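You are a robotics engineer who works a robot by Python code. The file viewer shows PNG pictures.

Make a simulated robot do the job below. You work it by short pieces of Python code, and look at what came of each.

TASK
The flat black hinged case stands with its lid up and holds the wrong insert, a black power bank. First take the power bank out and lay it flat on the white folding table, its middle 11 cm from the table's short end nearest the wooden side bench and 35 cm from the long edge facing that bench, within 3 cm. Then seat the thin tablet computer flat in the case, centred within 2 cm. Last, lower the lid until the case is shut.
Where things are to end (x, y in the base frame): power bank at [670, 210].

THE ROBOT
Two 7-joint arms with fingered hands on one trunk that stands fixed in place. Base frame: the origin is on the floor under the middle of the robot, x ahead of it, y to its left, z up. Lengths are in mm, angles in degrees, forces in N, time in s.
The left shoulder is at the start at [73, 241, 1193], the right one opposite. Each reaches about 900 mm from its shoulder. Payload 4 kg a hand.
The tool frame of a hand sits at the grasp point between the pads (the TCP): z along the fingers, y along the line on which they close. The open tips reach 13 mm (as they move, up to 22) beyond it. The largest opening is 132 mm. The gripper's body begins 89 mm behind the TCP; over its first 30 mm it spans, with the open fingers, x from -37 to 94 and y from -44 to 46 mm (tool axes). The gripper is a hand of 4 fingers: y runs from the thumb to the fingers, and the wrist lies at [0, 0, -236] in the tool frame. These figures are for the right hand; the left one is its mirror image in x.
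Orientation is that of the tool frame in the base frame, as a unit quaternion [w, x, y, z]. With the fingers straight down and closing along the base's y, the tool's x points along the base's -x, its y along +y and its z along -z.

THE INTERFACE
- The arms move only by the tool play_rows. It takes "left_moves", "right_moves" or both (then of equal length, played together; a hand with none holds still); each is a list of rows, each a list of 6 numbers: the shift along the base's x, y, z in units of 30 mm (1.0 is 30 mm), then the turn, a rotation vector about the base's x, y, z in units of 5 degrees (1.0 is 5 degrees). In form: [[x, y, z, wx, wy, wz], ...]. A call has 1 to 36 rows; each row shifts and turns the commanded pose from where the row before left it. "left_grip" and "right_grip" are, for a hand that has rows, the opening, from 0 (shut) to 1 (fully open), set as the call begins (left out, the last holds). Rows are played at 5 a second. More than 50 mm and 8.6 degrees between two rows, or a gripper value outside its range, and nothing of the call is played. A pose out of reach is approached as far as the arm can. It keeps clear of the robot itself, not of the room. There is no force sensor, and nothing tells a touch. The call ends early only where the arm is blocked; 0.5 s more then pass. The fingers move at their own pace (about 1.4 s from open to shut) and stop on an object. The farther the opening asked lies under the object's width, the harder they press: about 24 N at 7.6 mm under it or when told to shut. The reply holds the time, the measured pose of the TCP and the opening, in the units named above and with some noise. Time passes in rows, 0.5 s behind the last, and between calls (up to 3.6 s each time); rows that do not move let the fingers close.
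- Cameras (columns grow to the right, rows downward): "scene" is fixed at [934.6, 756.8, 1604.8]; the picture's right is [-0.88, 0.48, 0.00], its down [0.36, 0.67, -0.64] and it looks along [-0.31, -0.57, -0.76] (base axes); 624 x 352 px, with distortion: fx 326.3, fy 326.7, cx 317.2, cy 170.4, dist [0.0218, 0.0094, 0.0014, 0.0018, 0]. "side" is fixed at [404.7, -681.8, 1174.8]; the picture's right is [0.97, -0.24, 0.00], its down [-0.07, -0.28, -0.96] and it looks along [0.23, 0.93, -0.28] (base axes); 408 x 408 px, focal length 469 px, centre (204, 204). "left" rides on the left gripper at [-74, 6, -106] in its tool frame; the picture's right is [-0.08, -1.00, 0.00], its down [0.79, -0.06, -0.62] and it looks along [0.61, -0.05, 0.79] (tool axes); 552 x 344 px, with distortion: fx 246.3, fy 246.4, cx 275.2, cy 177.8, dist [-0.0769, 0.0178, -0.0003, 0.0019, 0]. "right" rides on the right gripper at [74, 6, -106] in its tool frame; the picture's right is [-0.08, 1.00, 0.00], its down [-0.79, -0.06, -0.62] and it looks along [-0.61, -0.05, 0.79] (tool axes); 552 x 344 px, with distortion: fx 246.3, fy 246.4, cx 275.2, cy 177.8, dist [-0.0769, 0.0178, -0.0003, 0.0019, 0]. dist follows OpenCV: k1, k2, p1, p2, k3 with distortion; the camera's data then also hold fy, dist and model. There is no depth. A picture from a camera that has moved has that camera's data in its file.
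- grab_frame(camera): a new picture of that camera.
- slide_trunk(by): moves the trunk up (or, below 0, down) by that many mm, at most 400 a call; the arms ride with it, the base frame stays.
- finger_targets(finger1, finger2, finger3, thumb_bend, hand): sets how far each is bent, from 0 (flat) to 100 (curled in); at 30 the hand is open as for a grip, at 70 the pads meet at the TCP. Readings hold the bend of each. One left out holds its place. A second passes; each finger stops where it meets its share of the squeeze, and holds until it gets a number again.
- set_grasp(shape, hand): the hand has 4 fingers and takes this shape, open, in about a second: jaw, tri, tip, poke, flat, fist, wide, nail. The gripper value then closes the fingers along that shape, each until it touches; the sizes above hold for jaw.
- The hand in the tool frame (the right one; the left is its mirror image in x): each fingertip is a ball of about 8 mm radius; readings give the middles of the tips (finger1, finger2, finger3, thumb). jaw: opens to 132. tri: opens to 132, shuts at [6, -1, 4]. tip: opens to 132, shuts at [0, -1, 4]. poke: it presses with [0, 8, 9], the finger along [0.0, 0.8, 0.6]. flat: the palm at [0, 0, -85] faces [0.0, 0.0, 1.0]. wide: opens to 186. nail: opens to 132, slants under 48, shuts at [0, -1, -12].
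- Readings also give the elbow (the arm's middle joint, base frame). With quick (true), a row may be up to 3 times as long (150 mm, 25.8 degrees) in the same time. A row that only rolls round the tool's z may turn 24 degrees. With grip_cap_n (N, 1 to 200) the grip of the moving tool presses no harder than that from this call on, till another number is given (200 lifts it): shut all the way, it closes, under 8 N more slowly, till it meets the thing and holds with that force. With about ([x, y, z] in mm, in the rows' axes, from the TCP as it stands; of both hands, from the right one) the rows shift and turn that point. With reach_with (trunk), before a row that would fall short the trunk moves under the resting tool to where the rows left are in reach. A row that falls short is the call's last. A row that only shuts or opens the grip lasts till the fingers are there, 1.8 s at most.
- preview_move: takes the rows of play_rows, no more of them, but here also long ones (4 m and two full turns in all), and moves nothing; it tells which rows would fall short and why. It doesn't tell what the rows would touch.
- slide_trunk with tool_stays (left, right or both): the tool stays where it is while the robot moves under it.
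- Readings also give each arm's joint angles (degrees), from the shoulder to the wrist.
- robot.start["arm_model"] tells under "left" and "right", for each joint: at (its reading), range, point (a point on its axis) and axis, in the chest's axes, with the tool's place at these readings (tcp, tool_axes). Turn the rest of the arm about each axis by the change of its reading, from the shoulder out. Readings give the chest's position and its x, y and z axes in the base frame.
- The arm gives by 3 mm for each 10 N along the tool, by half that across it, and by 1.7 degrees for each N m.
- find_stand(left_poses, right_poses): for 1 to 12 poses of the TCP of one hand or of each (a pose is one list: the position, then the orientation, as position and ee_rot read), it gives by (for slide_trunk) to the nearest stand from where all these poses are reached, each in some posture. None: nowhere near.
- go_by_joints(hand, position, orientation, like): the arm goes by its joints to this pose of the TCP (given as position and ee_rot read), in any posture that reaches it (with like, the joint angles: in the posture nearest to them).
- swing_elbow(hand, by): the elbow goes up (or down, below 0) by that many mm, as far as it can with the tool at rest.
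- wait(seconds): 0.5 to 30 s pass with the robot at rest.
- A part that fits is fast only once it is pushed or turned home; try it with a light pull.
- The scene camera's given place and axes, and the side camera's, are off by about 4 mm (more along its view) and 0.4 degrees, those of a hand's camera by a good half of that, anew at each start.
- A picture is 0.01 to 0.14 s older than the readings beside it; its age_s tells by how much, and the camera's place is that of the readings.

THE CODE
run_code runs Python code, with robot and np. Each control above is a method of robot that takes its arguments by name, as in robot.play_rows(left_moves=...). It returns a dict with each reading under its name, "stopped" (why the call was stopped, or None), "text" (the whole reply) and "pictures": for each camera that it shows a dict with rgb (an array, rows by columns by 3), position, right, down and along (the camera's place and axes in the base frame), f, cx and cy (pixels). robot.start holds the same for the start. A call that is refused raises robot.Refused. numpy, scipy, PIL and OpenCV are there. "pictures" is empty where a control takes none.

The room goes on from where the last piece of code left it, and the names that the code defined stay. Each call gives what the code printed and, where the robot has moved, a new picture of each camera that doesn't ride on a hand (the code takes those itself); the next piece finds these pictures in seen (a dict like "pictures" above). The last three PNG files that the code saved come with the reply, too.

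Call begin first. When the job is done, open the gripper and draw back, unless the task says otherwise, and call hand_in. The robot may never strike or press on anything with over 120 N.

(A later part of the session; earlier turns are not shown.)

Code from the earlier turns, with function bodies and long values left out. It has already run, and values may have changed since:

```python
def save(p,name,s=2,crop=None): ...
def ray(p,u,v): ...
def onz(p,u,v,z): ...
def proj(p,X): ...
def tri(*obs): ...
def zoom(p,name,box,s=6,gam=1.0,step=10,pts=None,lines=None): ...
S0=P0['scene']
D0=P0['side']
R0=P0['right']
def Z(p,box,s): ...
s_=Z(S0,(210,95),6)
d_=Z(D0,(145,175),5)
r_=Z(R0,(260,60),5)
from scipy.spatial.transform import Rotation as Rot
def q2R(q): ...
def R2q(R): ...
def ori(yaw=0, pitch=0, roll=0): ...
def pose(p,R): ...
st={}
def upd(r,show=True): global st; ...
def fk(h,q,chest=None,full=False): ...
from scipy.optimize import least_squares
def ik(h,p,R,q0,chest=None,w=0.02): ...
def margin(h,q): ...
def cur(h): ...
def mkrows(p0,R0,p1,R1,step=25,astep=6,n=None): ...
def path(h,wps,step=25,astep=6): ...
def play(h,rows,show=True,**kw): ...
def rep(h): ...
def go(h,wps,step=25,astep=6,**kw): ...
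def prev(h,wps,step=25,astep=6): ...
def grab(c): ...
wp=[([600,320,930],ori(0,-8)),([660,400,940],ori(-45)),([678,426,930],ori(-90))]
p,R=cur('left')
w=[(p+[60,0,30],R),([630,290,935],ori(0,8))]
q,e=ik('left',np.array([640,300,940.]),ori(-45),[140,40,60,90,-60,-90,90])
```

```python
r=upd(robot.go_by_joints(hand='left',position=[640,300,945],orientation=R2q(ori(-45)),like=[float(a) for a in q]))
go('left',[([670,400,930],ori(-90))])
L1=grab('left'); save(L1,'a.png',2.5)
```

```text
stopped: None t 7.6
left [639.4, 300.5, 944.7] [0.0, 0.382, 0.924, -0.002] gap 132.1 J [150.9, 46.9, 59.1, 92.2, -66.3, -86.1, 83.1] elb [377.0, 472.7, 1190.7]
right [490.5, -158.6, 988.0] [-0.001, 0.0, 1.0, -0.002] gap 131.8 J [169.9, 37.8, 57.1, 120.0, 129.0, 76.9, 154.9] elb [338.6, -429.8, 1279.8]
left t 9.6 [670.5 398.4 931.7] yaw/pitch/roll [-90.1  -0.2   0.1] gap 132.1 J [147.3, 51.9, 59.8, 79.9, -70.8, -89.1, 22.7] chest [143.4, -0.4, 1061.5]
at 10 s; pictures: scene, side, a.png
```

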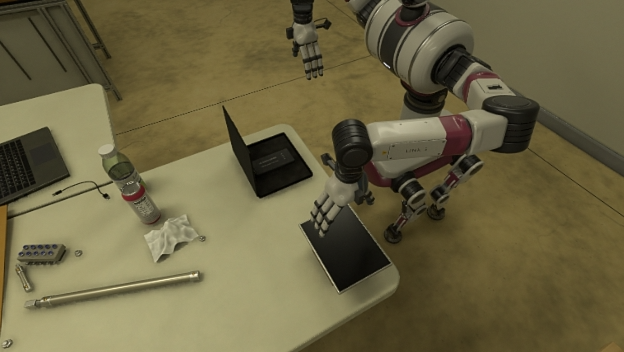

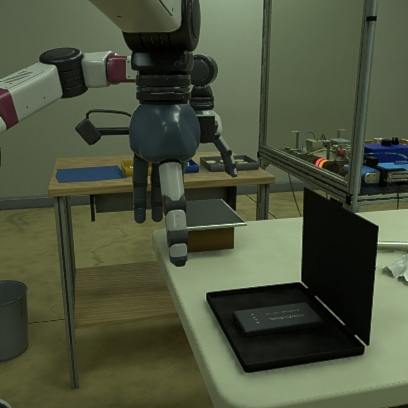

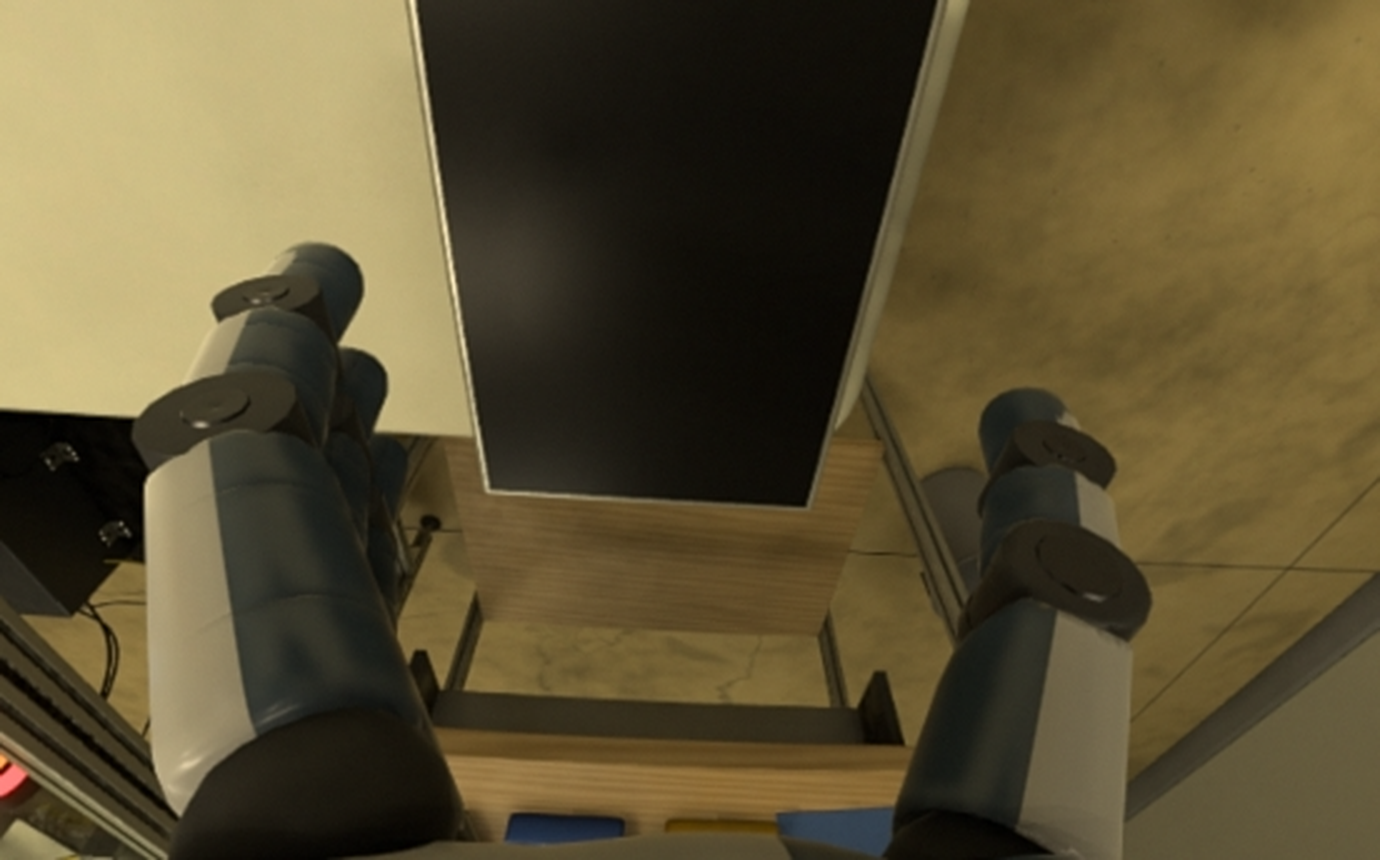

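```python
go('left',[([675,300,900],ori(-90))]); L2=grab('left')
go('left',[([675,215,830],ori(-90))]); L3=grab('left')
go('left',[([690,-60,850],ori(-90))]); L4=grab('left')
zoom(L2,'a.png',(100,0,460,344),4,0.7,20)
zoom(L3,'b.png',(100,0,460,344),4,0.7,20)
zoom(L4,'c.png',(60,0,460,344),4,0.5,20)
```

```text
left t 11.0 [673.6 300.5 898.3] yaw/pitch/roll [-90.   -0.1   0.1] gap 132.1 J [140.9, 44.0, 61.9, 85.1, -70.6, -82.9, 35.3] chest [138.6, 0.9, 1066.8]
left t 12.7 [676.2 215.  830.1] yaw/pitch/roll [-90.   -0.1  -0.1] gap 132.1 J [135.0, 35.2, 61.6, 87.6, -72.6, -74.6, 46.0] chest [139.5, -0.9, 1062.8]
left t 16.1 [688.4 -58.9 851. ] yaw/pitch/roll [-90.    0.2   0.1] gap 132.1 J [129.9, -4.4, 68.7, 56.8, -65.1, -80.2, 56.2] chest [140.0, -0.8, 1062.5]
at 16 s; pictures: scene, side, a.png, b.png, c.png
```

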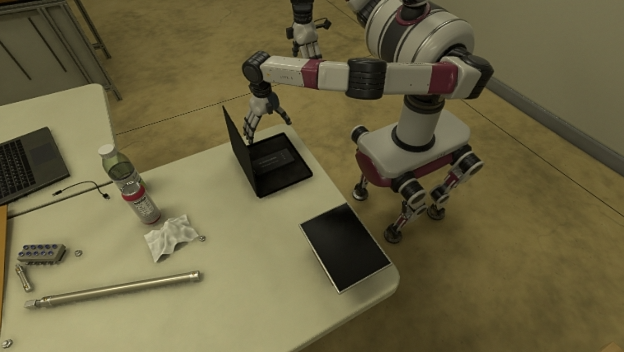

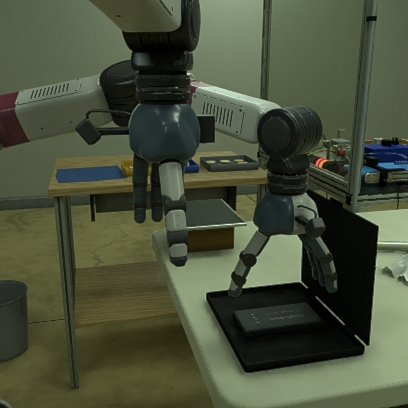

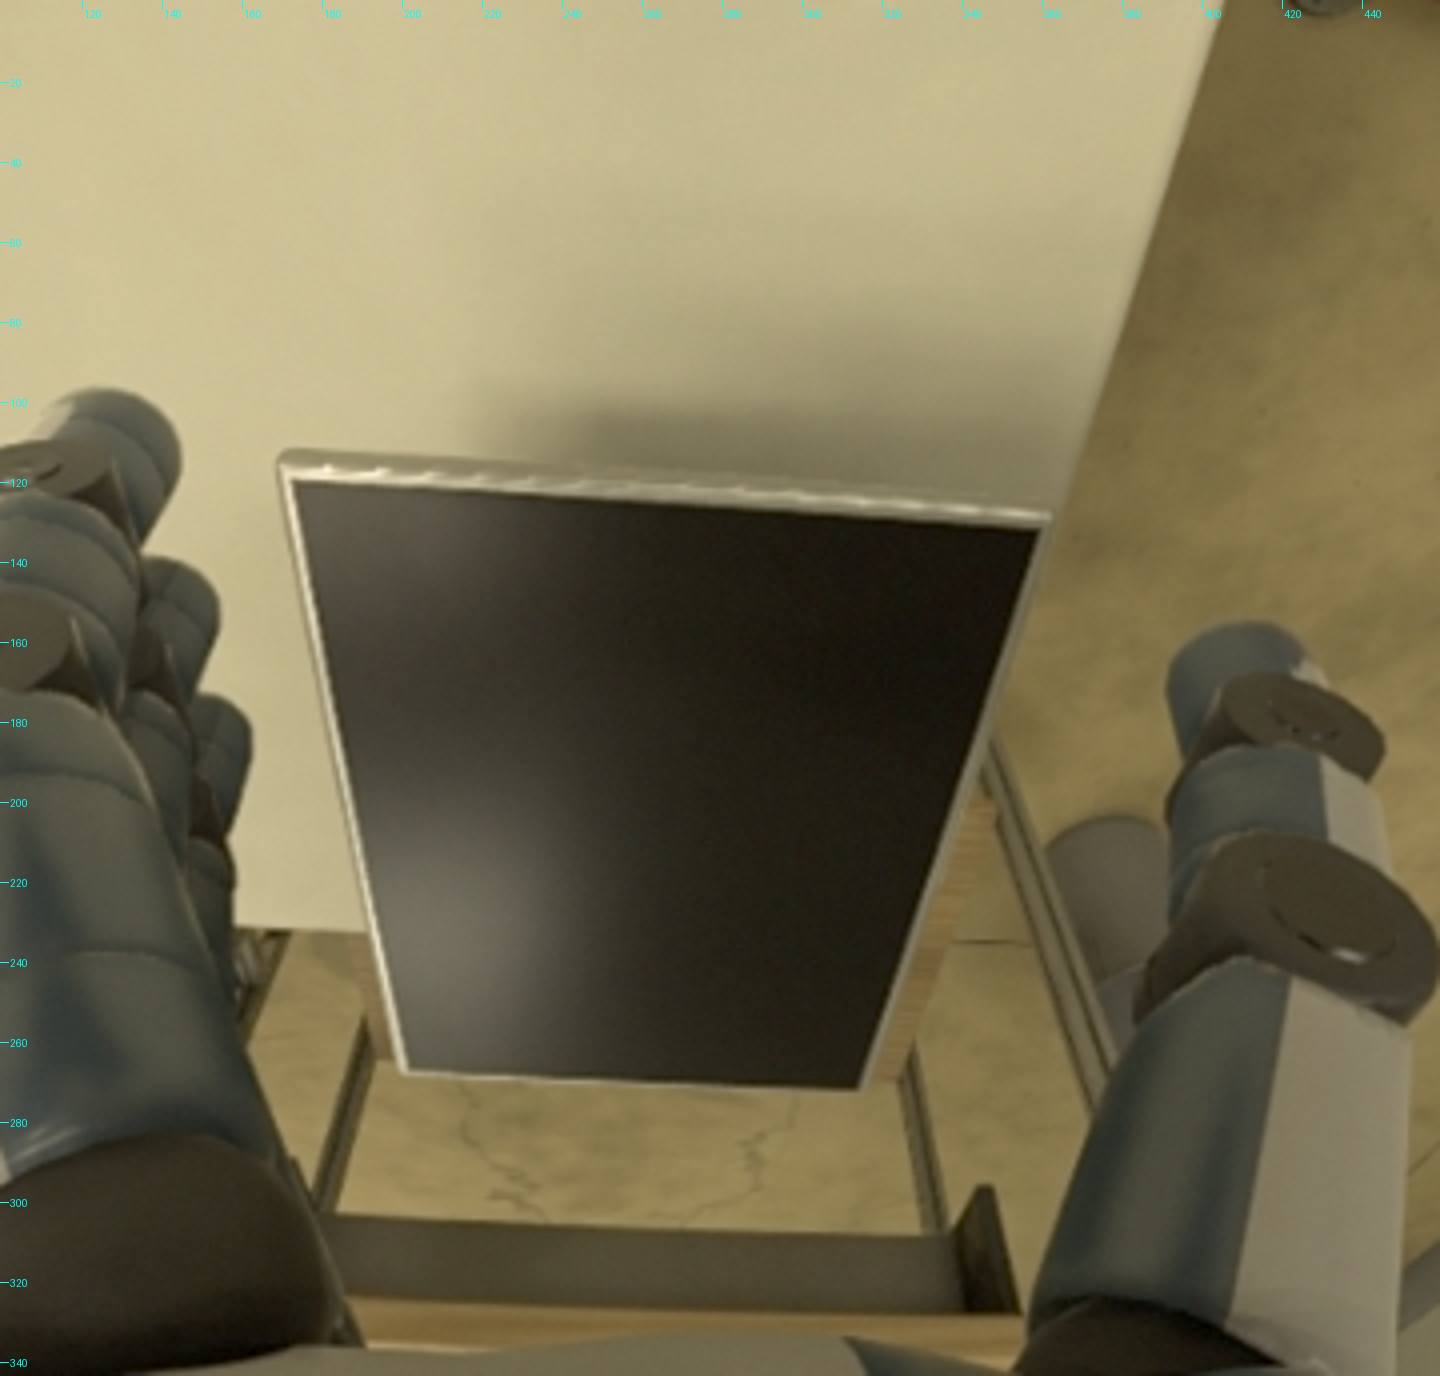

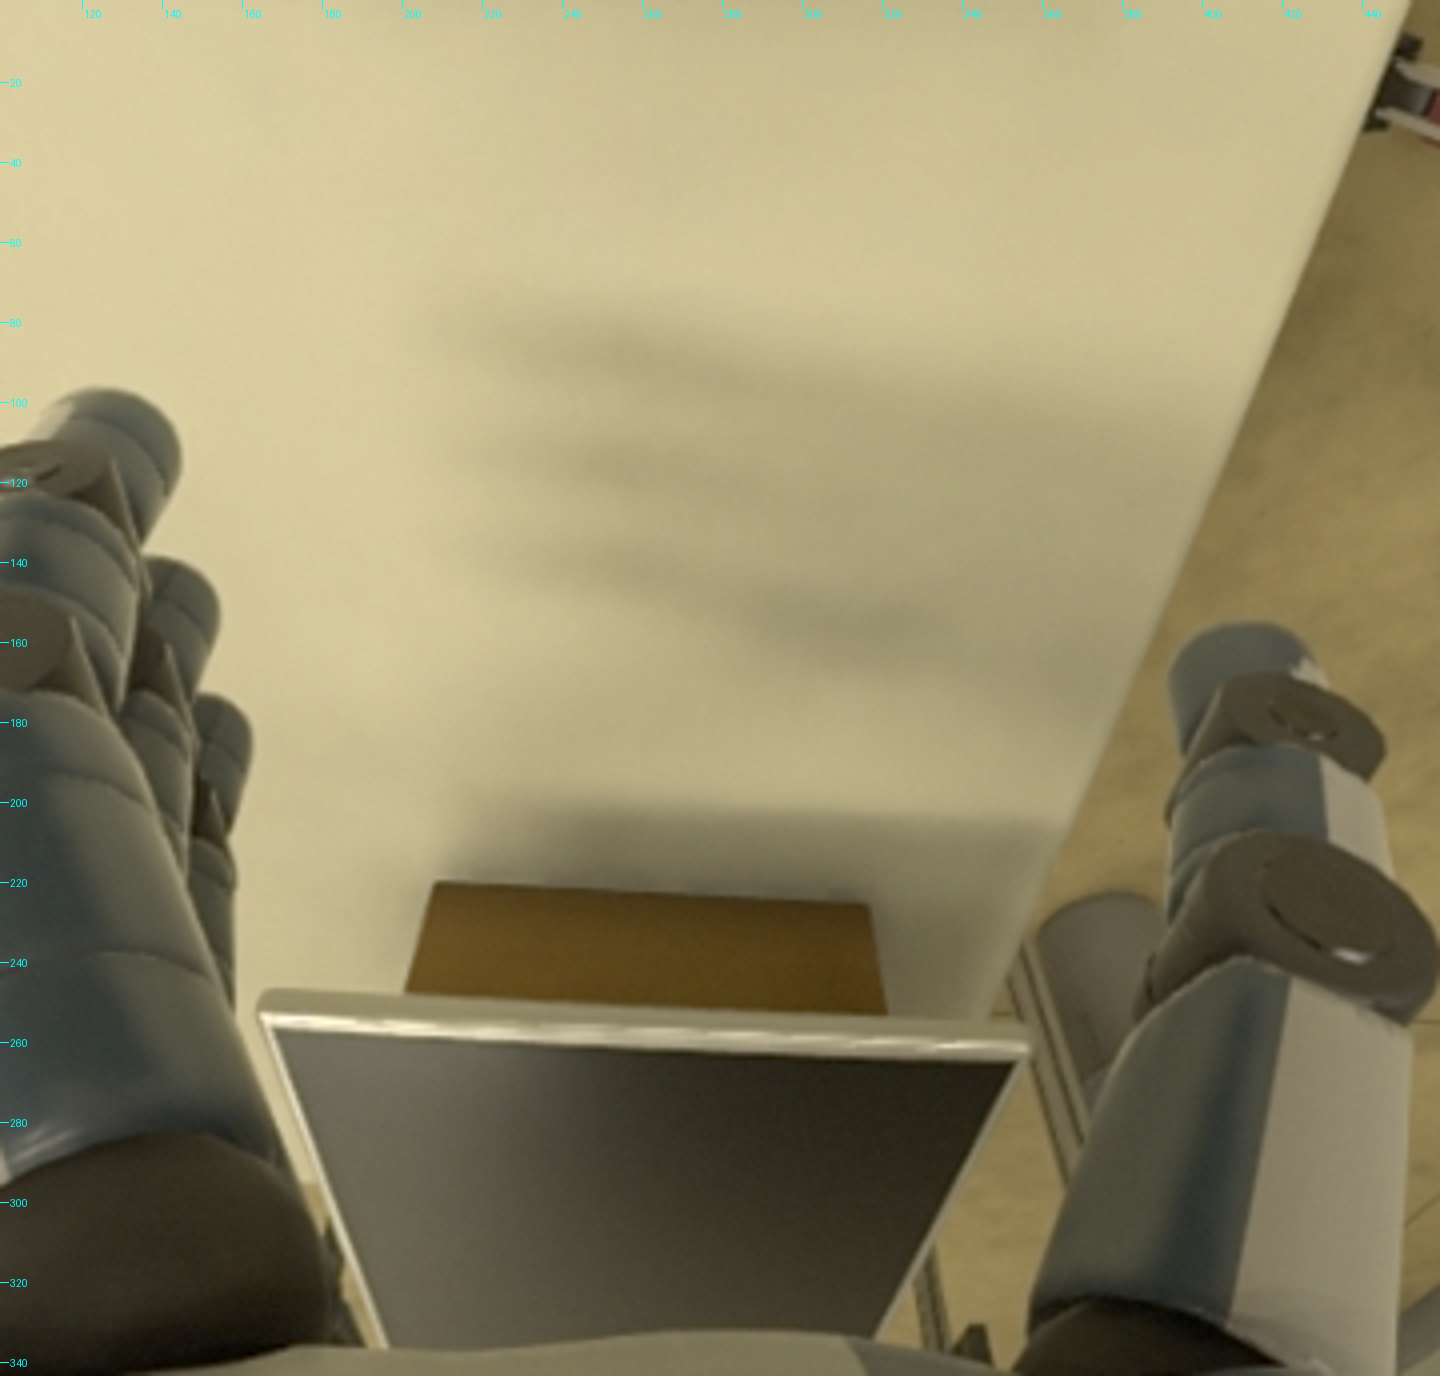

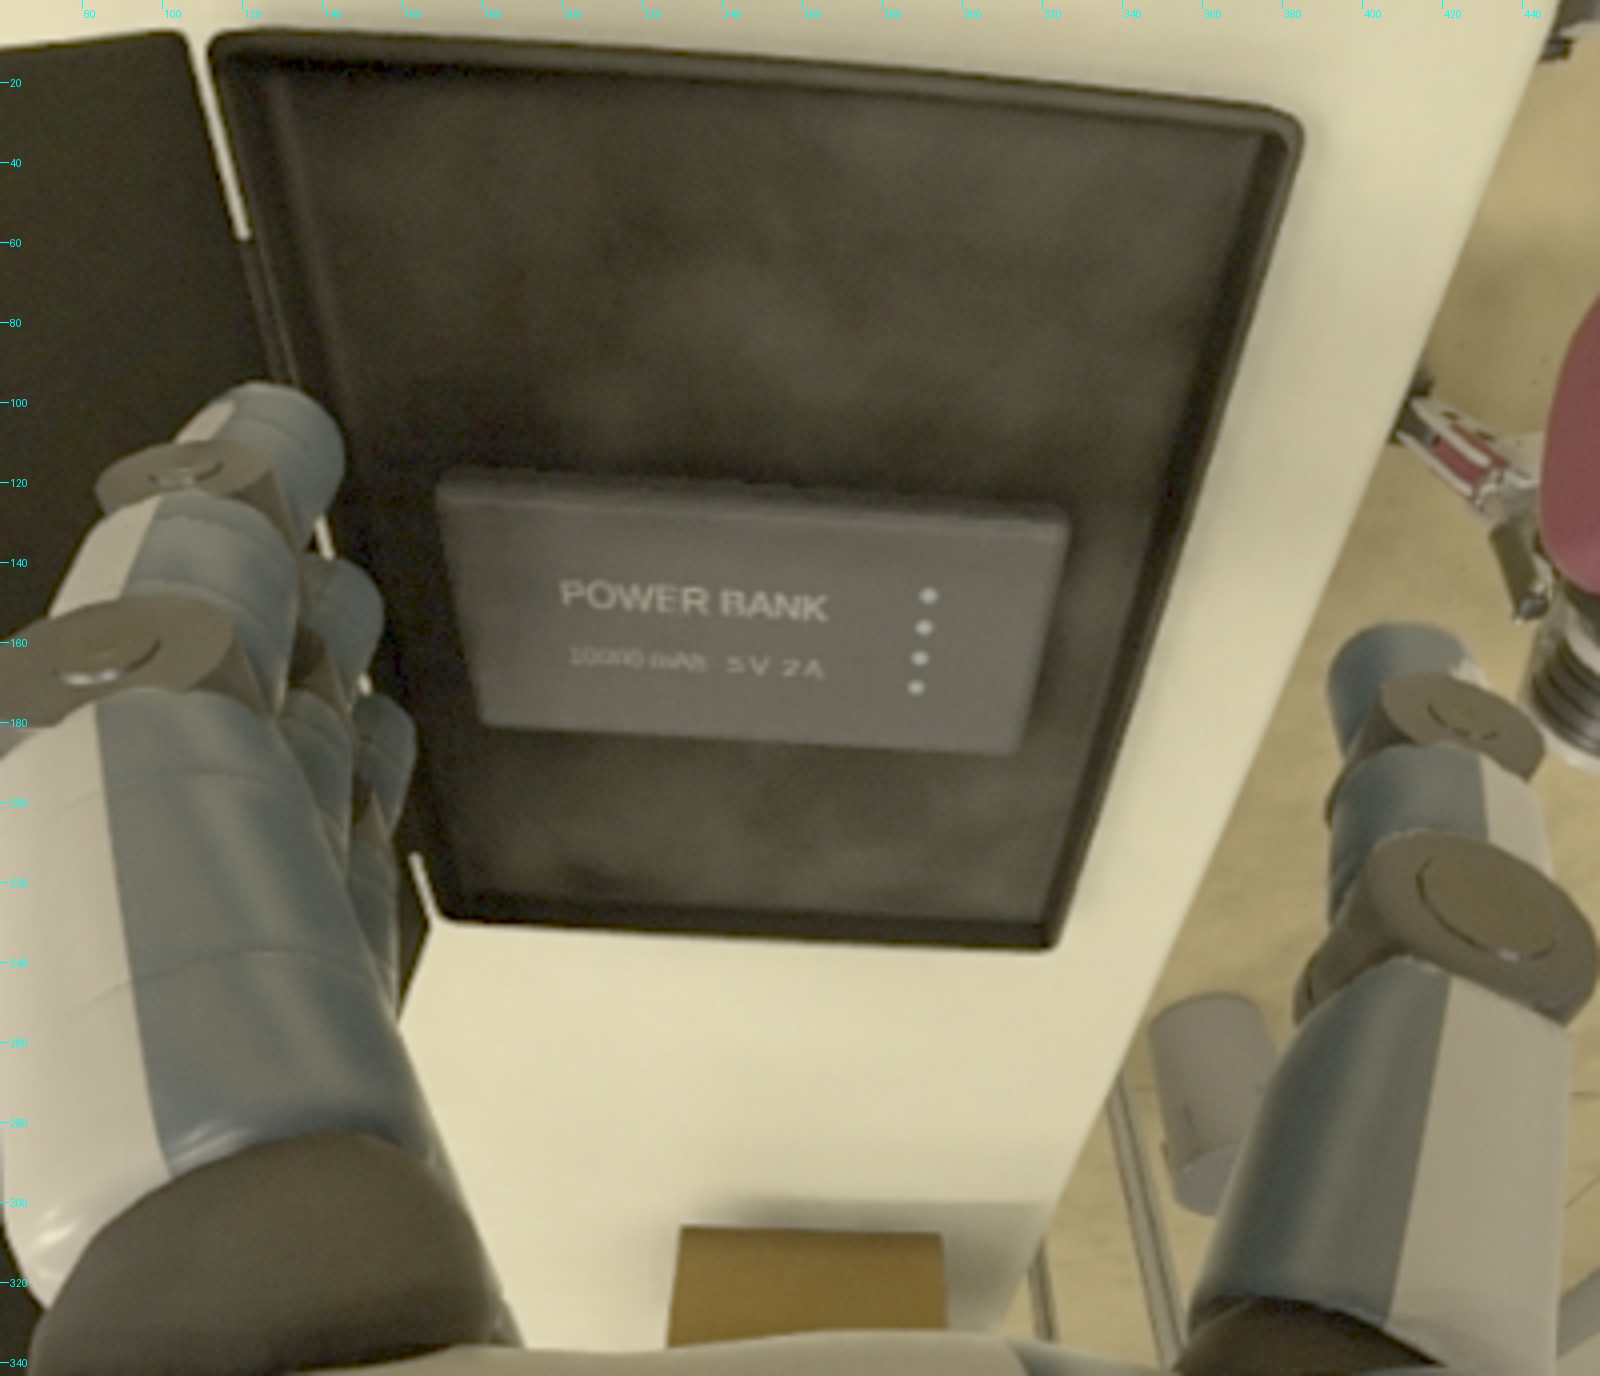

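```python
go('left',[([675,4,840],ori(-90)),([675,4,840],ori(-179.9))],astep=8); L5=grab('left')
zoom(L5,'a.png',(60,0,460,344),4,0.5,20)
l1=Z(L1,(0,0),2.5);l2=Z(L2,(100,0),4);l3=Z(L3,(100,0),4);l4=Z(L4,(60,0),4)
print('screen near +x',tri(l2(292,479),l3(271,1028)))
print('screen near -x',tri(l2(1042,530),l3(1017,1063)))
print('screen far +x',tri(l2(408,1069),l1(490,488)))
print('screen far -x',tri(l2(859,1088),l1(807,505)))
print('box bottom +x',tri(l3(435,882),l4(681,1226),d_(443,367)))
print('box bottom -x',tri(l3(868,905),l4(940,1234),d_(192,389)))
```

```text
left t 19.5 [677.    3.  838.7] yaw/pitch/roll [-1.8e+02  1.0e-01 -1.0e-01] gap 132.1 J [126.9, 8.3, 73.9, 71.4, -73.7, -80.4, -29.9] chest [139.4, -0.1, 1065.1]
screen near +x (array([756.8, 316.3, 821.3]), [0.8, 0.8])
screen near -x (array([604.1, 316.6, 820.6]), [0.4, 0.4])
screen far +x (array([757.3, 526.9, 822.2]), [0.2, 0.2])
screen far -x (array([605.3, 525.9, 821.9]), [0.2, 0.2])
box bottom +x (array([744. , 367.4, 735.9]), [2.0, 2.6, 2.9])
box bottom -x (array([614.5, 368.4, 735.2]), [1.5, 2.0, 1.3])
at 19 s; pictures: scene, side, a.png
```

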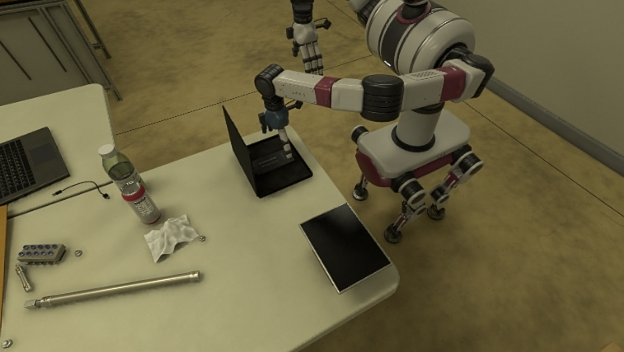

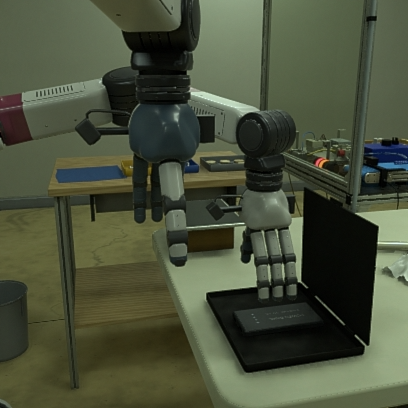

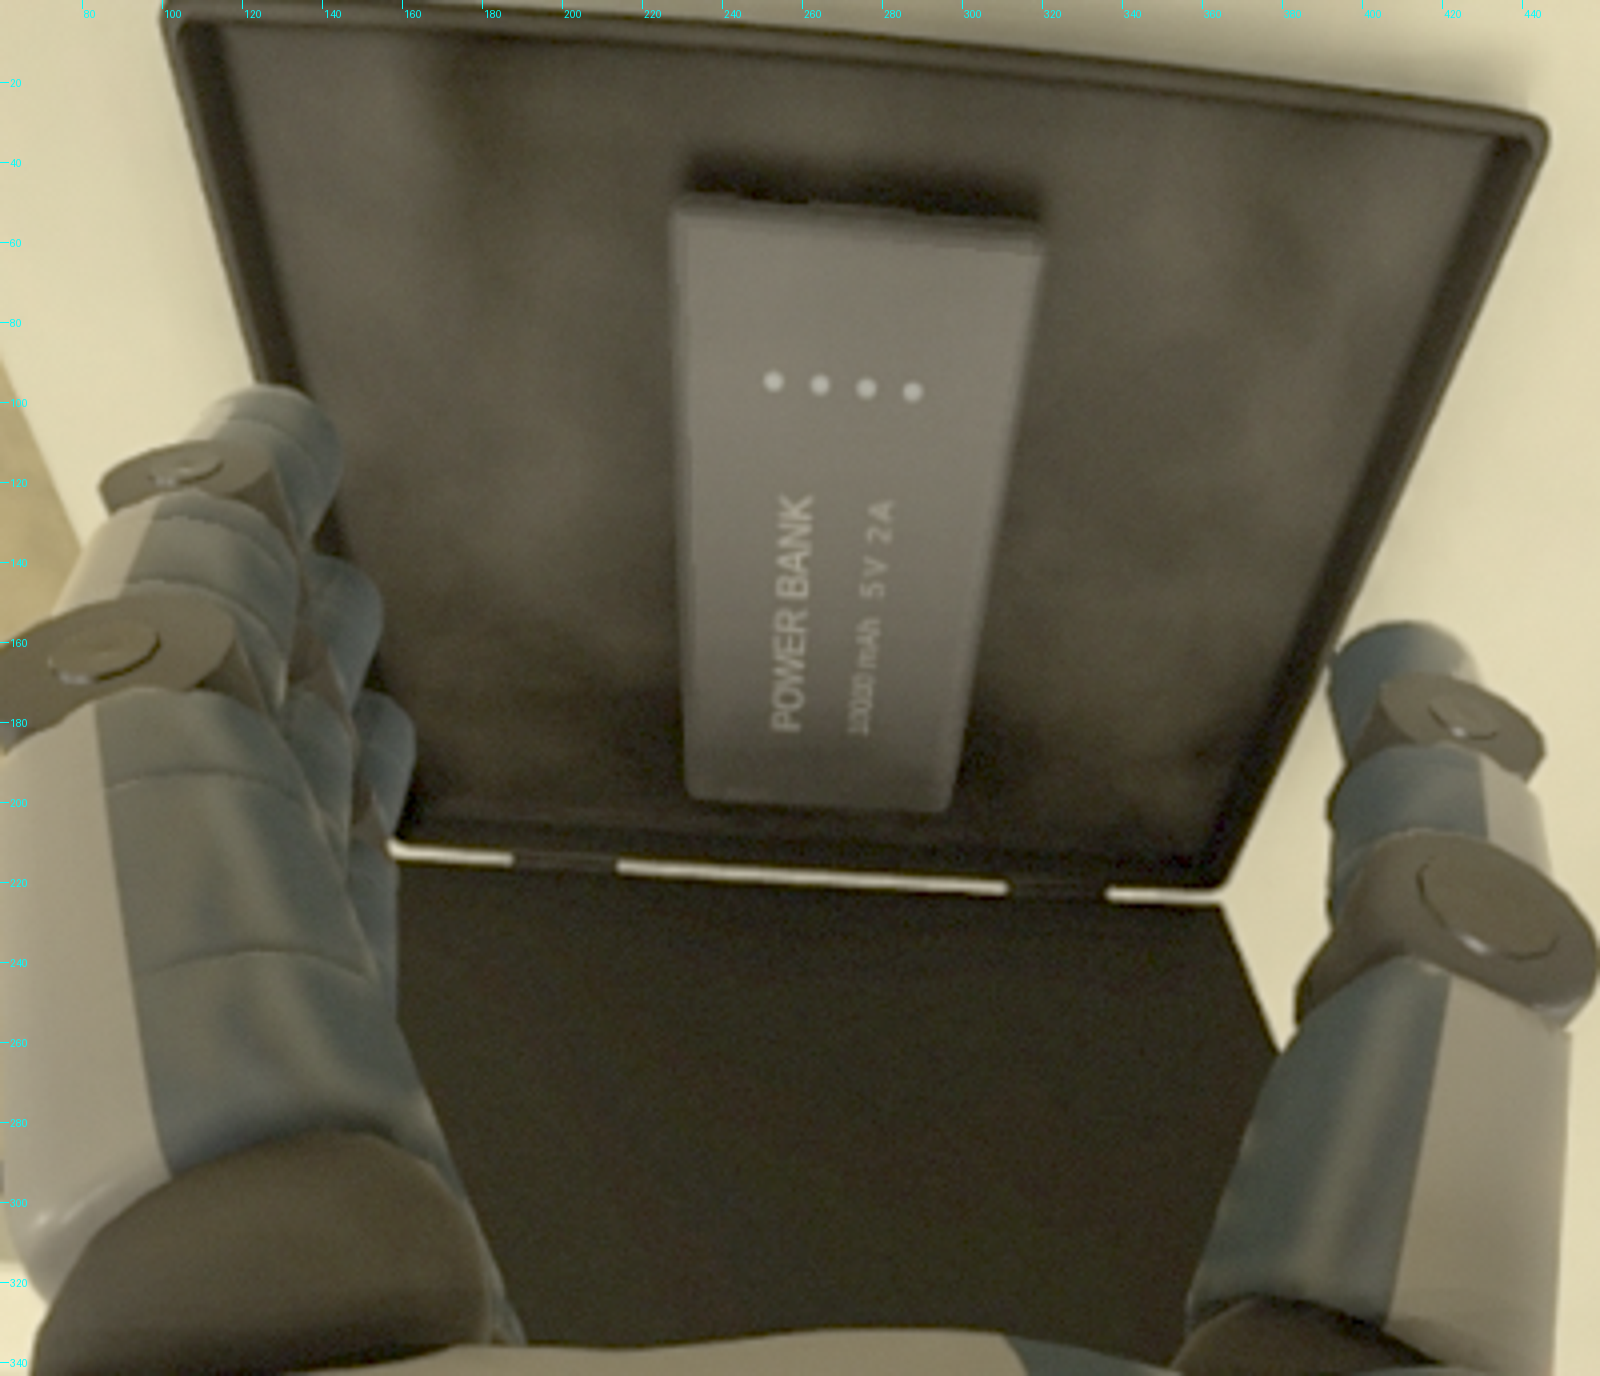

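```python
l5=Z(L5,(60,0),4)
for a,b,c in zip([(929,596),(924,628),(920,658),(916,688)],[(773,382),(820,385),(866,388),(913,392)],[(564,737),(556,723),(547,712),(538,697)]):
    print('dot',tri(l4(*a),l5(*b)),tri(l4(*a),l5(*b),d_(*c)))
print('floor corner F-L',tri(l4(1040,920),l5(1489,140)))
print('floor corner F-R',tri(l4(1256,135),l5(222,38)))
print('rim inner F-R',tri(l4(1288,142),l5(180,27)))
print('hinge a',tri(l4(245,238),l5(513,859)))
print('hinge d',tri(l4(414,853),l5(1107,892)))
print('gap corner L',tri(l4(434,921),l5(1223,895)))
for z in (750,753):
  print(z)
  for n,a in dict(FRo=(1307,112),FLo=(1057,951),BRo=(203,29),BLo=(437,921),FRi=(1290,138),BRi=(232,48)).items(): print(n,onz(*l4(*a),z).round(1))
  for n,a in dict(FLo=(1556,115),FLi=(1533,140),FRi=(178,25),BLo=(1224,887),BRo=(393,842)).items(): print(' l5',n,onz(*l5(*a),z).round(1))
for n,a in dict(FR=(671,212),FL=(1047,240),BL=(949,812),BR=(687,798)).items(): print('pb l5',n,onz(*l5(*a),753).round(1))
for n,a in dict(BR=(437,490),FR=(1071,523),FL=(1017,755),BL=(481,724)).items(): print('pb l4',n,onz(*l4(*a),753).round(1))
```

```text
dot (array([668.5, -14.9, 761.9]), [0.1, 0.1]) (array([667.7, -13.7, 756.2]), [1.9, 3.1, 3.3])
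dot (array([668.6,  -5.9, 761.7]), [0.0, 0.0]) (array([667.9,  -4.7, 756.3]), [1.8, 2.8, 3.0])
dot (array([668.5,   2.8, 761.5]), [0.1, 0.1]) (array([667.9,   4.4, 755.7]), [2.0, 2.9, 3.1])
dot (array([668.5,  11.8, 761.6]), [0.1, 0.1]) (array([667.9,  13.5, 756.3]), [1.8, 2.8, 3.0])
floor corner F-L (array([616.7, 111. , 749.1]), [0.3, 0.3])
floor corner F-R (array([ 617.9, -112.7,  749.8]), [0.2, 0.2])
rim inner F-R (array([ 615.8, -113.3,  760.7]), [0.2, 0.2])
hinge a (array([807.1, -83.7, 759.6]), [0.3, 0.3])
hinge d (array([806.3,  82. , 760.6]), [0.7, 0.7])
gap corner L (array([809.1, 117.6, 756.6]), [0.4, 0.4])
750
FRo [ 609.4 -117.6  750. ]
FLo [608.2 124.9 750. ]
BRo [ 811. -117.  750.]
BLo [812.3 126.3 750. ]
FRi [ 611.2 -113.   750. ]
BRi [ 806.4 -114.2  750. ]
 l5 FLo [611.7 121.1 750. ]
 l5 FLi [616.  118.8 750. ]
 l5 FRi [ 616.4 -119.8  750. ]
 l5 BLo [812.3 120.7 750. ]
 l5 BRo [ 813.5 -122.4  750. ]
753
FRo [ 610.6 -117.8  753. ]
FLo [609.4 121.1 753. ]
BRo [ 809.3 -117.2  753. ]
BLo [810.6 122.6 753. ]
FRi [ 612.4 -113.3  753. ]
BRi [ 804.8 -114.5  753. ]
 l5 FLo [611.5 119.2 753. ]
 l5 FLi [615.8 116.9 753. ]
 l5 FRi [ 616.2 -118.   753. ]
 l5 BLo [809.1 118.8 753. ]
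 l5 BRo [ 810.3 -120.6  753. ]
pb l5 FR [641.5 -34.8 753. ]
pb l5 FL [641.1  33.9 753. ]
pb l5 BL [785.3  34.7 753. ]
pb l5 BR [785.9 -35.8 753. ]
pb l4 BR [781.7 -29.3 753. ]
pb l4 FR [637.1 -31.5 753. ]
pb l4 FL [637.4  38.6 753. ]
pb l4 BL [782.3  38.9 753. ]
at 19 s; pictures: none, as the robot has not moved
```

```python
for p,n in ((S0,'scene'),(D0,'side'),(R0,'right'),(L1,'left'),(L2,'left'),(L3,'left'),(L4,'left'),(L5,'left')): p['cam']=n
OBS={
'cFR':[s_(444,225),d_(503,950),r_(211,236),l4(1306,112)],
'cFL':[s_(617,468),d_(307,591),r_(792,198),l4(1057,951),l5(1554,117)],
'cBL':[s_(297,600),d_(778,537),l4(437,921),l5(1224,887)],
'cBR':[d_(1097,858),r_(219,620),l4(204,30),l5(391,842)],
'lidTR':[s_(77,62),d_(1168,259),r_(265,966)],
'lidTL':[s_(240,350),d_(797,60)],
'pbFR':[s_(460,317),d_(497,785),r_(419,295),l5(671,220),l4(1071,528)],
'pbFL':[s_(509,387),d_(443,682),r_(585,287),l5(1046,247),l4(1017,755)],
'pbBL':[s_(282,479),d_(807,636),r_(537,565),l5(949,812),l4(481,724)],
'pbBR':[d_(893,730),r_(390,571),l5(687,798),l4(437,494)],
'scrBR':[l2(292,479),l3(271,1028),s_(541,777),d_(499,238)],
'scrFR':[l2(1042,530),l3(1017,1063),s_(818,650),d_(186,261)],
'scrBL':[l2(408,1069),l1(490,488),s_(781,1180)],
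'scrFL':[l2(859,1088),l1(807,505),s_(1085,1006)],
'boxBR':[l3(435,882),l4(681,1226),d_(443,367),r_(1218,438)],
'boxFR':[l3(868,905),l4(940,1234),d_(192,389),r_(1358,180)],
'flFL':[l4(1040,920),l5(1489,140)],
'flFR':[l4(1256,135),l5(222,38)],
'ha':[l4(245,238),l5(513,859),d_(1047,799)],
'hd':[l4(414,853),l5(1107,892),d_(816,567)],
}
for i,(a,b,c,d,e) in enumerate(zip([(929,596),(924,628),(920,658),(916,688)],[(773,382),(820,385),(866,388),(913,392)],[(564,737),(556,723),(547,712),(538,697)],[(461,359),(482,357),(503,356),(524,354)],[(429,351),(436,361),(443,371),(449,380)])):
    OBS['dot%d'%i]=[l4(*a),l5(*b),d_(*c),r_(*d),s_(*e)]
CAMS=['scene','side','left','right']
def corr(p,e):
    q=dict(p);M=np.array([p['right'],p['down'],p['along']],float).T
    q['position']=np.array(p['position'],float)+M@e[:3]
    M2=M@Rot.from_rotvec(e[3:],degrees=True).as_matrix()
    q['right'],q['down'],q['along']=M2.T;return q
def ba(OBS):
    names=list(OBS);X0=np.array([tri(*OBS[n])[0] for n in names])
    pics=[];
    for n in names:
        for p,u,v in OBS[n]:
            if not any(p is x for x in pics): pics.append(p)
    idx=lambda p:[i for i,x in enumerate(pics) if x is p][0]
    sig={'scene':[3,3,5,.3,.3,.3],'side':[3,3,5,.3,.3,.3],'left':[2,2,3,.2,.2,.2],'right':[2,2,3,.2,.2,.2]}
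    per=[[(k,u,v) for k,n in enumerate(names) for p,u,v in OBS[n] if p is P] for P in pics]
    def f(x):
        E=x[:24].reshape(4,6);N=x[24:24+6*len(pics)].reshape(-1,6);X=x[24+6*len(pics):].reshape(-1,3)
        res=[(E/np.array([sig[c] for c in CAMS])).ravel(),(N/np.array([.4,.4,.4,.08,.08,.08])).ravel()]
        for i,P in enumerate(pics):
            q=corr(P,E[CAMS.index(P['cam'])]+N[i]);o=np.array(per[i])
            res.append(((proj(q,X[o[:,0].astype(int)])-o[:,1:])/0.5).ravel())
        return np.concatenate(res)
    s=least_squares(f,np.r_[np.zeros(24+6*len(pics)),X0.ravel()],loss='soft_l1',f_scale=2,diff_step=None,max_nfev=30)
    E=s.x[:24].reshape(4,6);X=s.x[24+6*len(pics):].reshape(-1,3)
    cov=np.linalg.inv(s.jac.T@s.jac);sd=np.sqrt(np.diag(cov))[24+6*len(pics):].reshape(-1,3)
    print('rms',np.sqrt(np.mean(s.fun**2)))
    for c,e in zip(CAMS,E):print(c,e.round(2))
    for n,x,d in zip(names,X,sd):print(n,x.round(1),d.round(1))
    return dict(zip(CAMS,E)),dict(zip(names,X))
EE,XX=ba(OBS)
```

```text
rms 0.7146307882298657
scene [-2.58  0.31 -1.19  0.41 -0.1   0.37]
side [ 1.65 -1.78  6.33  0.12  0.13 -0.2 ]
left [-0.43 -1.4  -1.2  -0.34  0.03  0.18]
right [-1.38  0.54  1.31  0.06 -0.07 -0.01]
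cFR [ 611.8 -118.5  756. ] [0.7 0.7 2.3]
cFL [611.3 116.9 756.6] [0.6 1.  2.3]
cBL [808.7 117.6 756.2] [1.1 1.2 2.3]
cBR [ 805.5 -118.9  758.6] [0.9 0.7 2.2]
lidTR [ 806.9 -117.9  955.5] [1.3 1.2 1.9]
lidTL [805.7 120.4 955.1] [1.3 1.9 2.1]
pbFR [639.9 -34.  759.1] [0.7 0.6 2.1]
pbFL [640.3  32.6 759.8] [0.6 0.6 2.2]
pbBL [781.   33.5 758.5] [0.8 0.8 2.2]
pbBR [778.7 -34.8 761. ] [0.8 0.7 2.3]
scrBR [756.5 314.4 823.4] [0.7 0.9 2.1]
scrFR [605.3 314.9 823.3] [0.7 0.9 2.1]
scrBL [757.  524.9 824.4] [1.  1.4 2.4]
scrFL [605.9 524.4 824.4] [1.  1.5 2.5]
boxBR [744.8 361.2 742. ] [1.1 2.5 3. ]
boxFR [618.1 359.1 743.4] [0.8 1.9 2.7]
flFL [616.7 112.  748.4] [0.6 1.2 2.7]
flFR [ 617.3 -113.5  748.4] [0.6 0.7 2.2]
ha [807.9 -85.  758.9] [0.9 0.7 2.2]
hd [808.2  82.4 759.8] [1.1 1.1 2.3]
dot0 [668.6 -15.1 760.8] [0.6 0.6 2.1]
dot1 [668.7  -6.1 760.6] [0.6 0.6 2.1]
dot2 [668.7   2.8 760.3] [0.6 0.6 2.1]
dot3 [668.7  11.8 760.6] [0.6 0.6 2.1]
at 19 s; pictures: none, as the robot has not moved
```

```python
def tips(h):
    p,R=cur(h);return p+R.apply(np.array(st[h+'_fingertips']))
def C(p,n): return corr(p,EE[n])
def balls(p,cs,r=8):
    out=[]
    for c in cs:
        v=c-p['position'];v=v/np.linalg.norm(v);a=np.cross(v,[0,0.3,1]);a/=np.linalg.norm(a);b=np.cross(v,a)
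        out.append([c+r*(np.cos(t)*a+np.sin(t)*b) for t in np.linspace(0,2*np.pi,17)])
    return out
Lc=C(grab('left'),'left');Dc=C(grab('side'),'side');Rc=C(grab('right'),'right')
zoom(Lc,'a.png',(80,70,460,240),4,0.6,20,lines=balls(Lc,tips('left')))
zoom(Dc,'b.png',(120,170,330,340),6,0.6,20,lines=balls(Dc,tips('left'))+balls(Dc,tips('right')))
zoom(Rc,'c.png',(80,0,500,344),3,0.6,20,lines=balls(Rc,tips('left'))+balls(Rc,tips('right')))
```

```text
at 19 s; pictures: a.png, b.png, c.png
```

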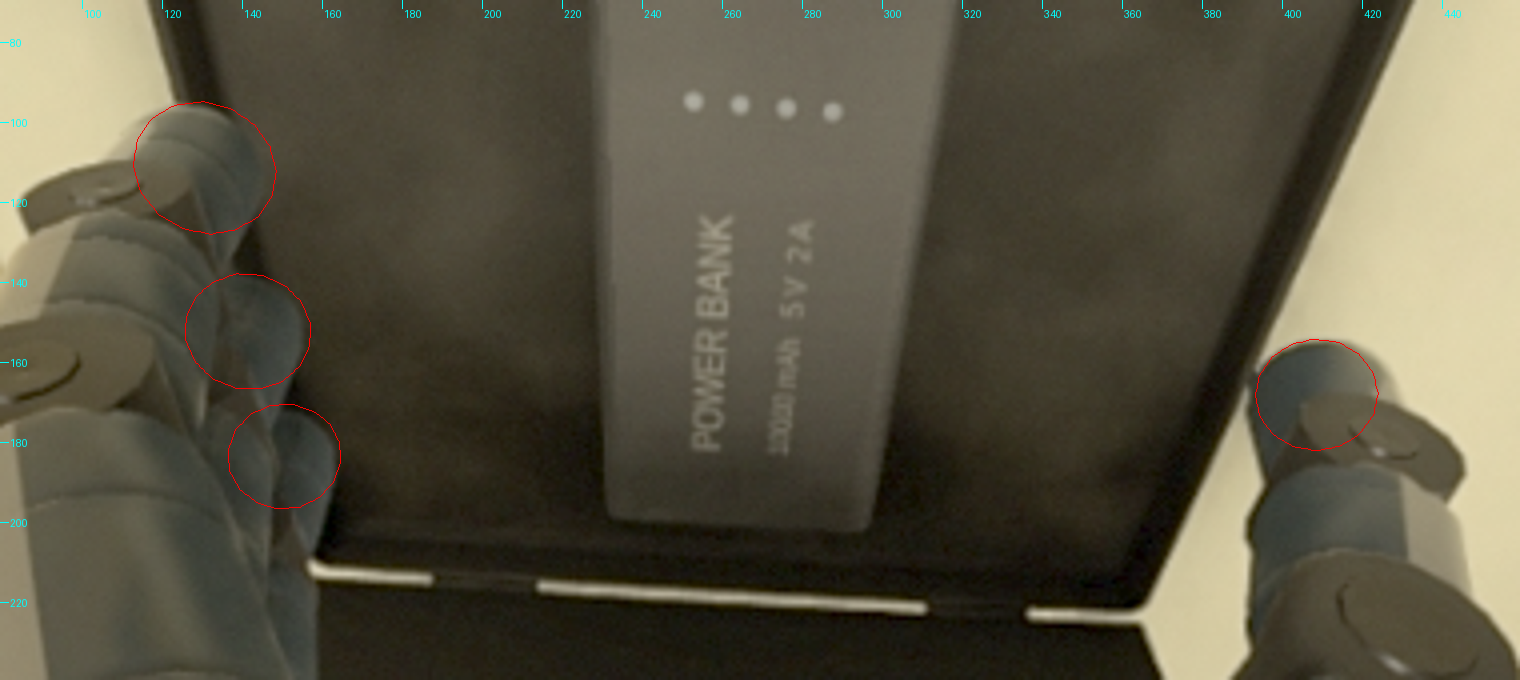

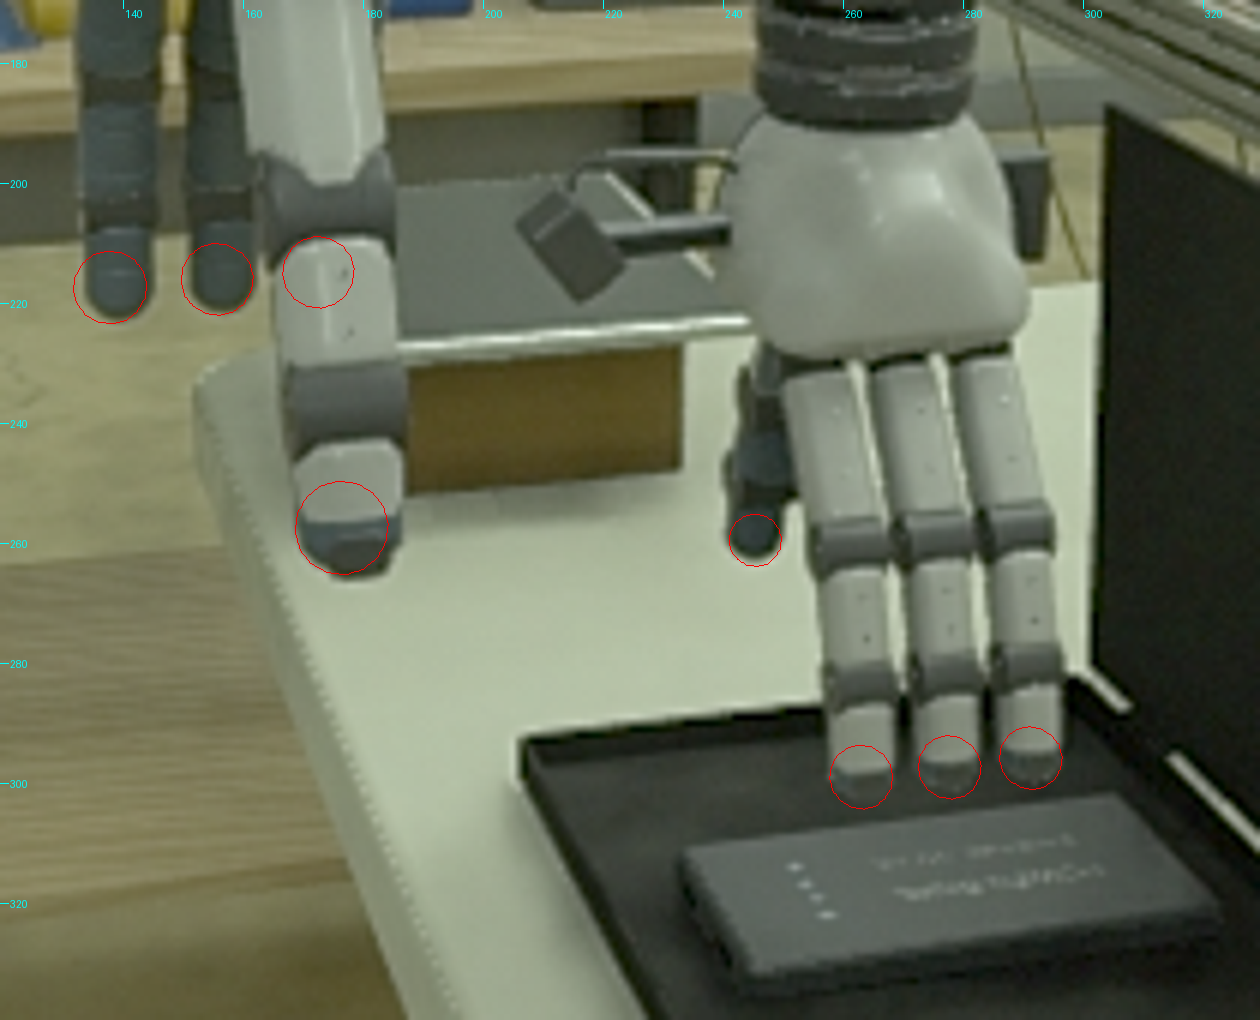

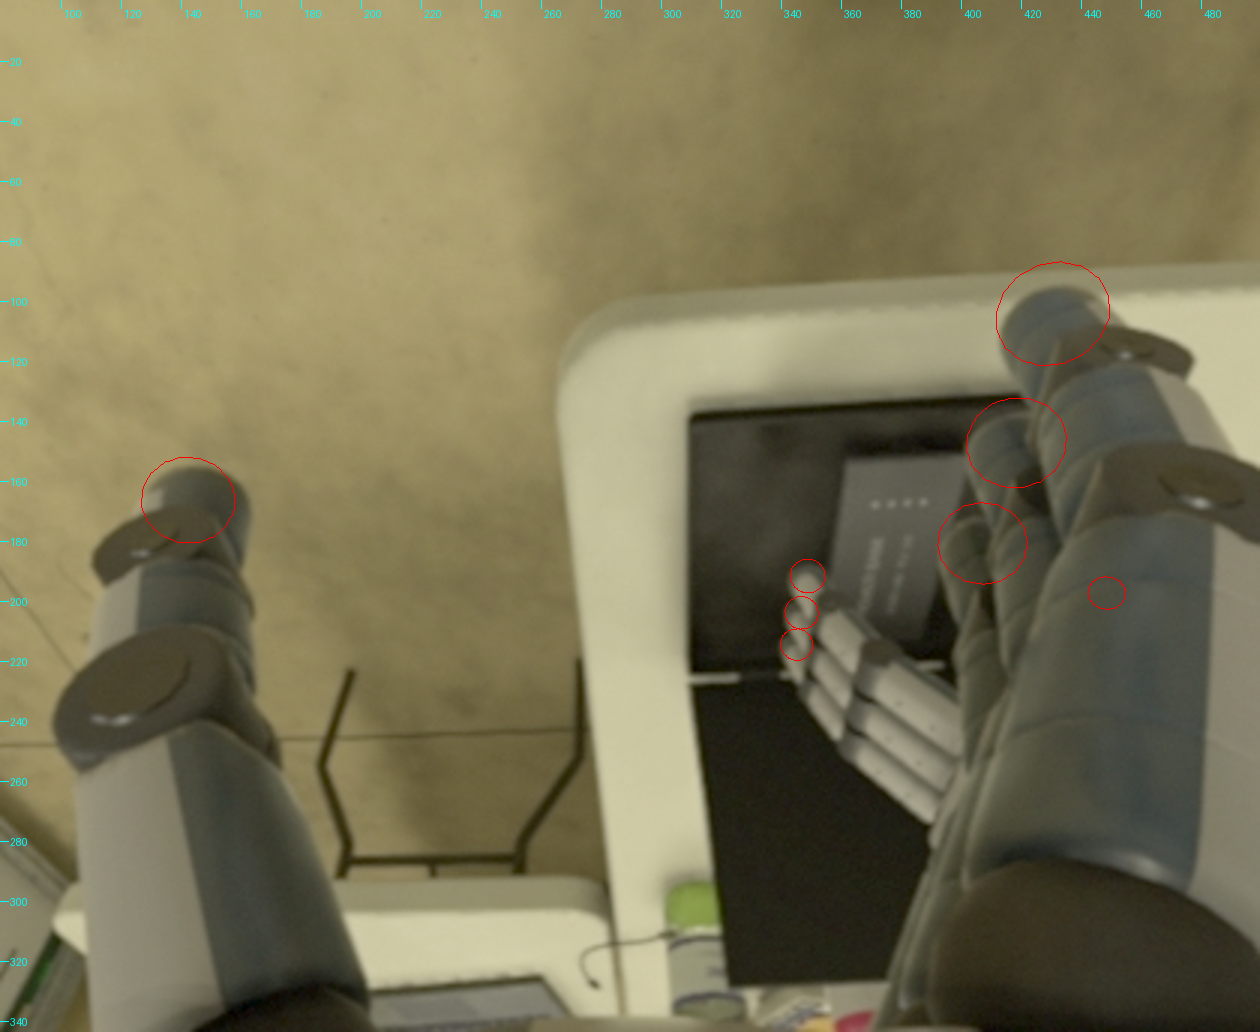

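```python
Z0=[[0,0,0,0,0,0]]
for g in (0.8,0.68,0.58,0.5,0.42):
    play('left',Z0,show=False,left_grip=g);print(g,st['left_finger_gap'],st['left_fingertips'],st['left_bend'])
play('left',Z0,show=False,left_grip=0.68)
go('left',[([710,-0.5,800],ori(-179.9))])
L6=C(grab('left'),'left');zoom(L6,'a.png',(60,0,460,344),3,0.5,20,lines=[[XX[k] for k in('pbFR','pbFL','pbBL','pbBR','pbFR')]])
```

```text
0.8 105.5 [[-23.8, 60.3, 5.7], [-0.5, 60.8, 6.6], [22.9, 61.2, 6.8], [0.1, -61.5, 4.1]] [38.0, 38.0, 38.0, 39.0]
0.68 88.7 [[-23.7, 51.7, 6.5], [0.3, 51.1, 5.4], [23.3, 52.0, 5.8], [0.0, -53.1, 4.4]] [43.0, 43.0, 43.0, 44.0]
0.58 76.0 [[-23.1, 45.7, 5.9], [-0.2, 45.6, 4.7], [23.1, 45.4, 5.5], [0.2, -47.2, 4.6]] [47.0, 47.0, 47.0, 47.0]
0.5 65.1 [[-22.8, 40.6, 4.8], [0.3, 40.0, 5.3], [22.9, 40.5, 4.8], [0.0, -42.0, 4.0]] [50.0, 50.0, 50.0, 50.0]
0.42 54.3 [[-23.3, 35.0, 5.3], [-0.2, 35.2, 5.8], [23.1, 35.0, 5.1], [1.1, -37.3, 3.2]] [54.0, 54.0, 54.0, 53.0]
left t 29.0 [709.1  -1.4 801.3] yaw/pitch/roll [-1.798e+02  1.000e-01  3.000e-01] gap 86.9 J [121.8, 3.1, 72.6, 58.9, -75.2, -79.5, -36.4] chest [139.5, -0.1, 1064.8]
at 29 s; pictures: scene, side, a.png
```

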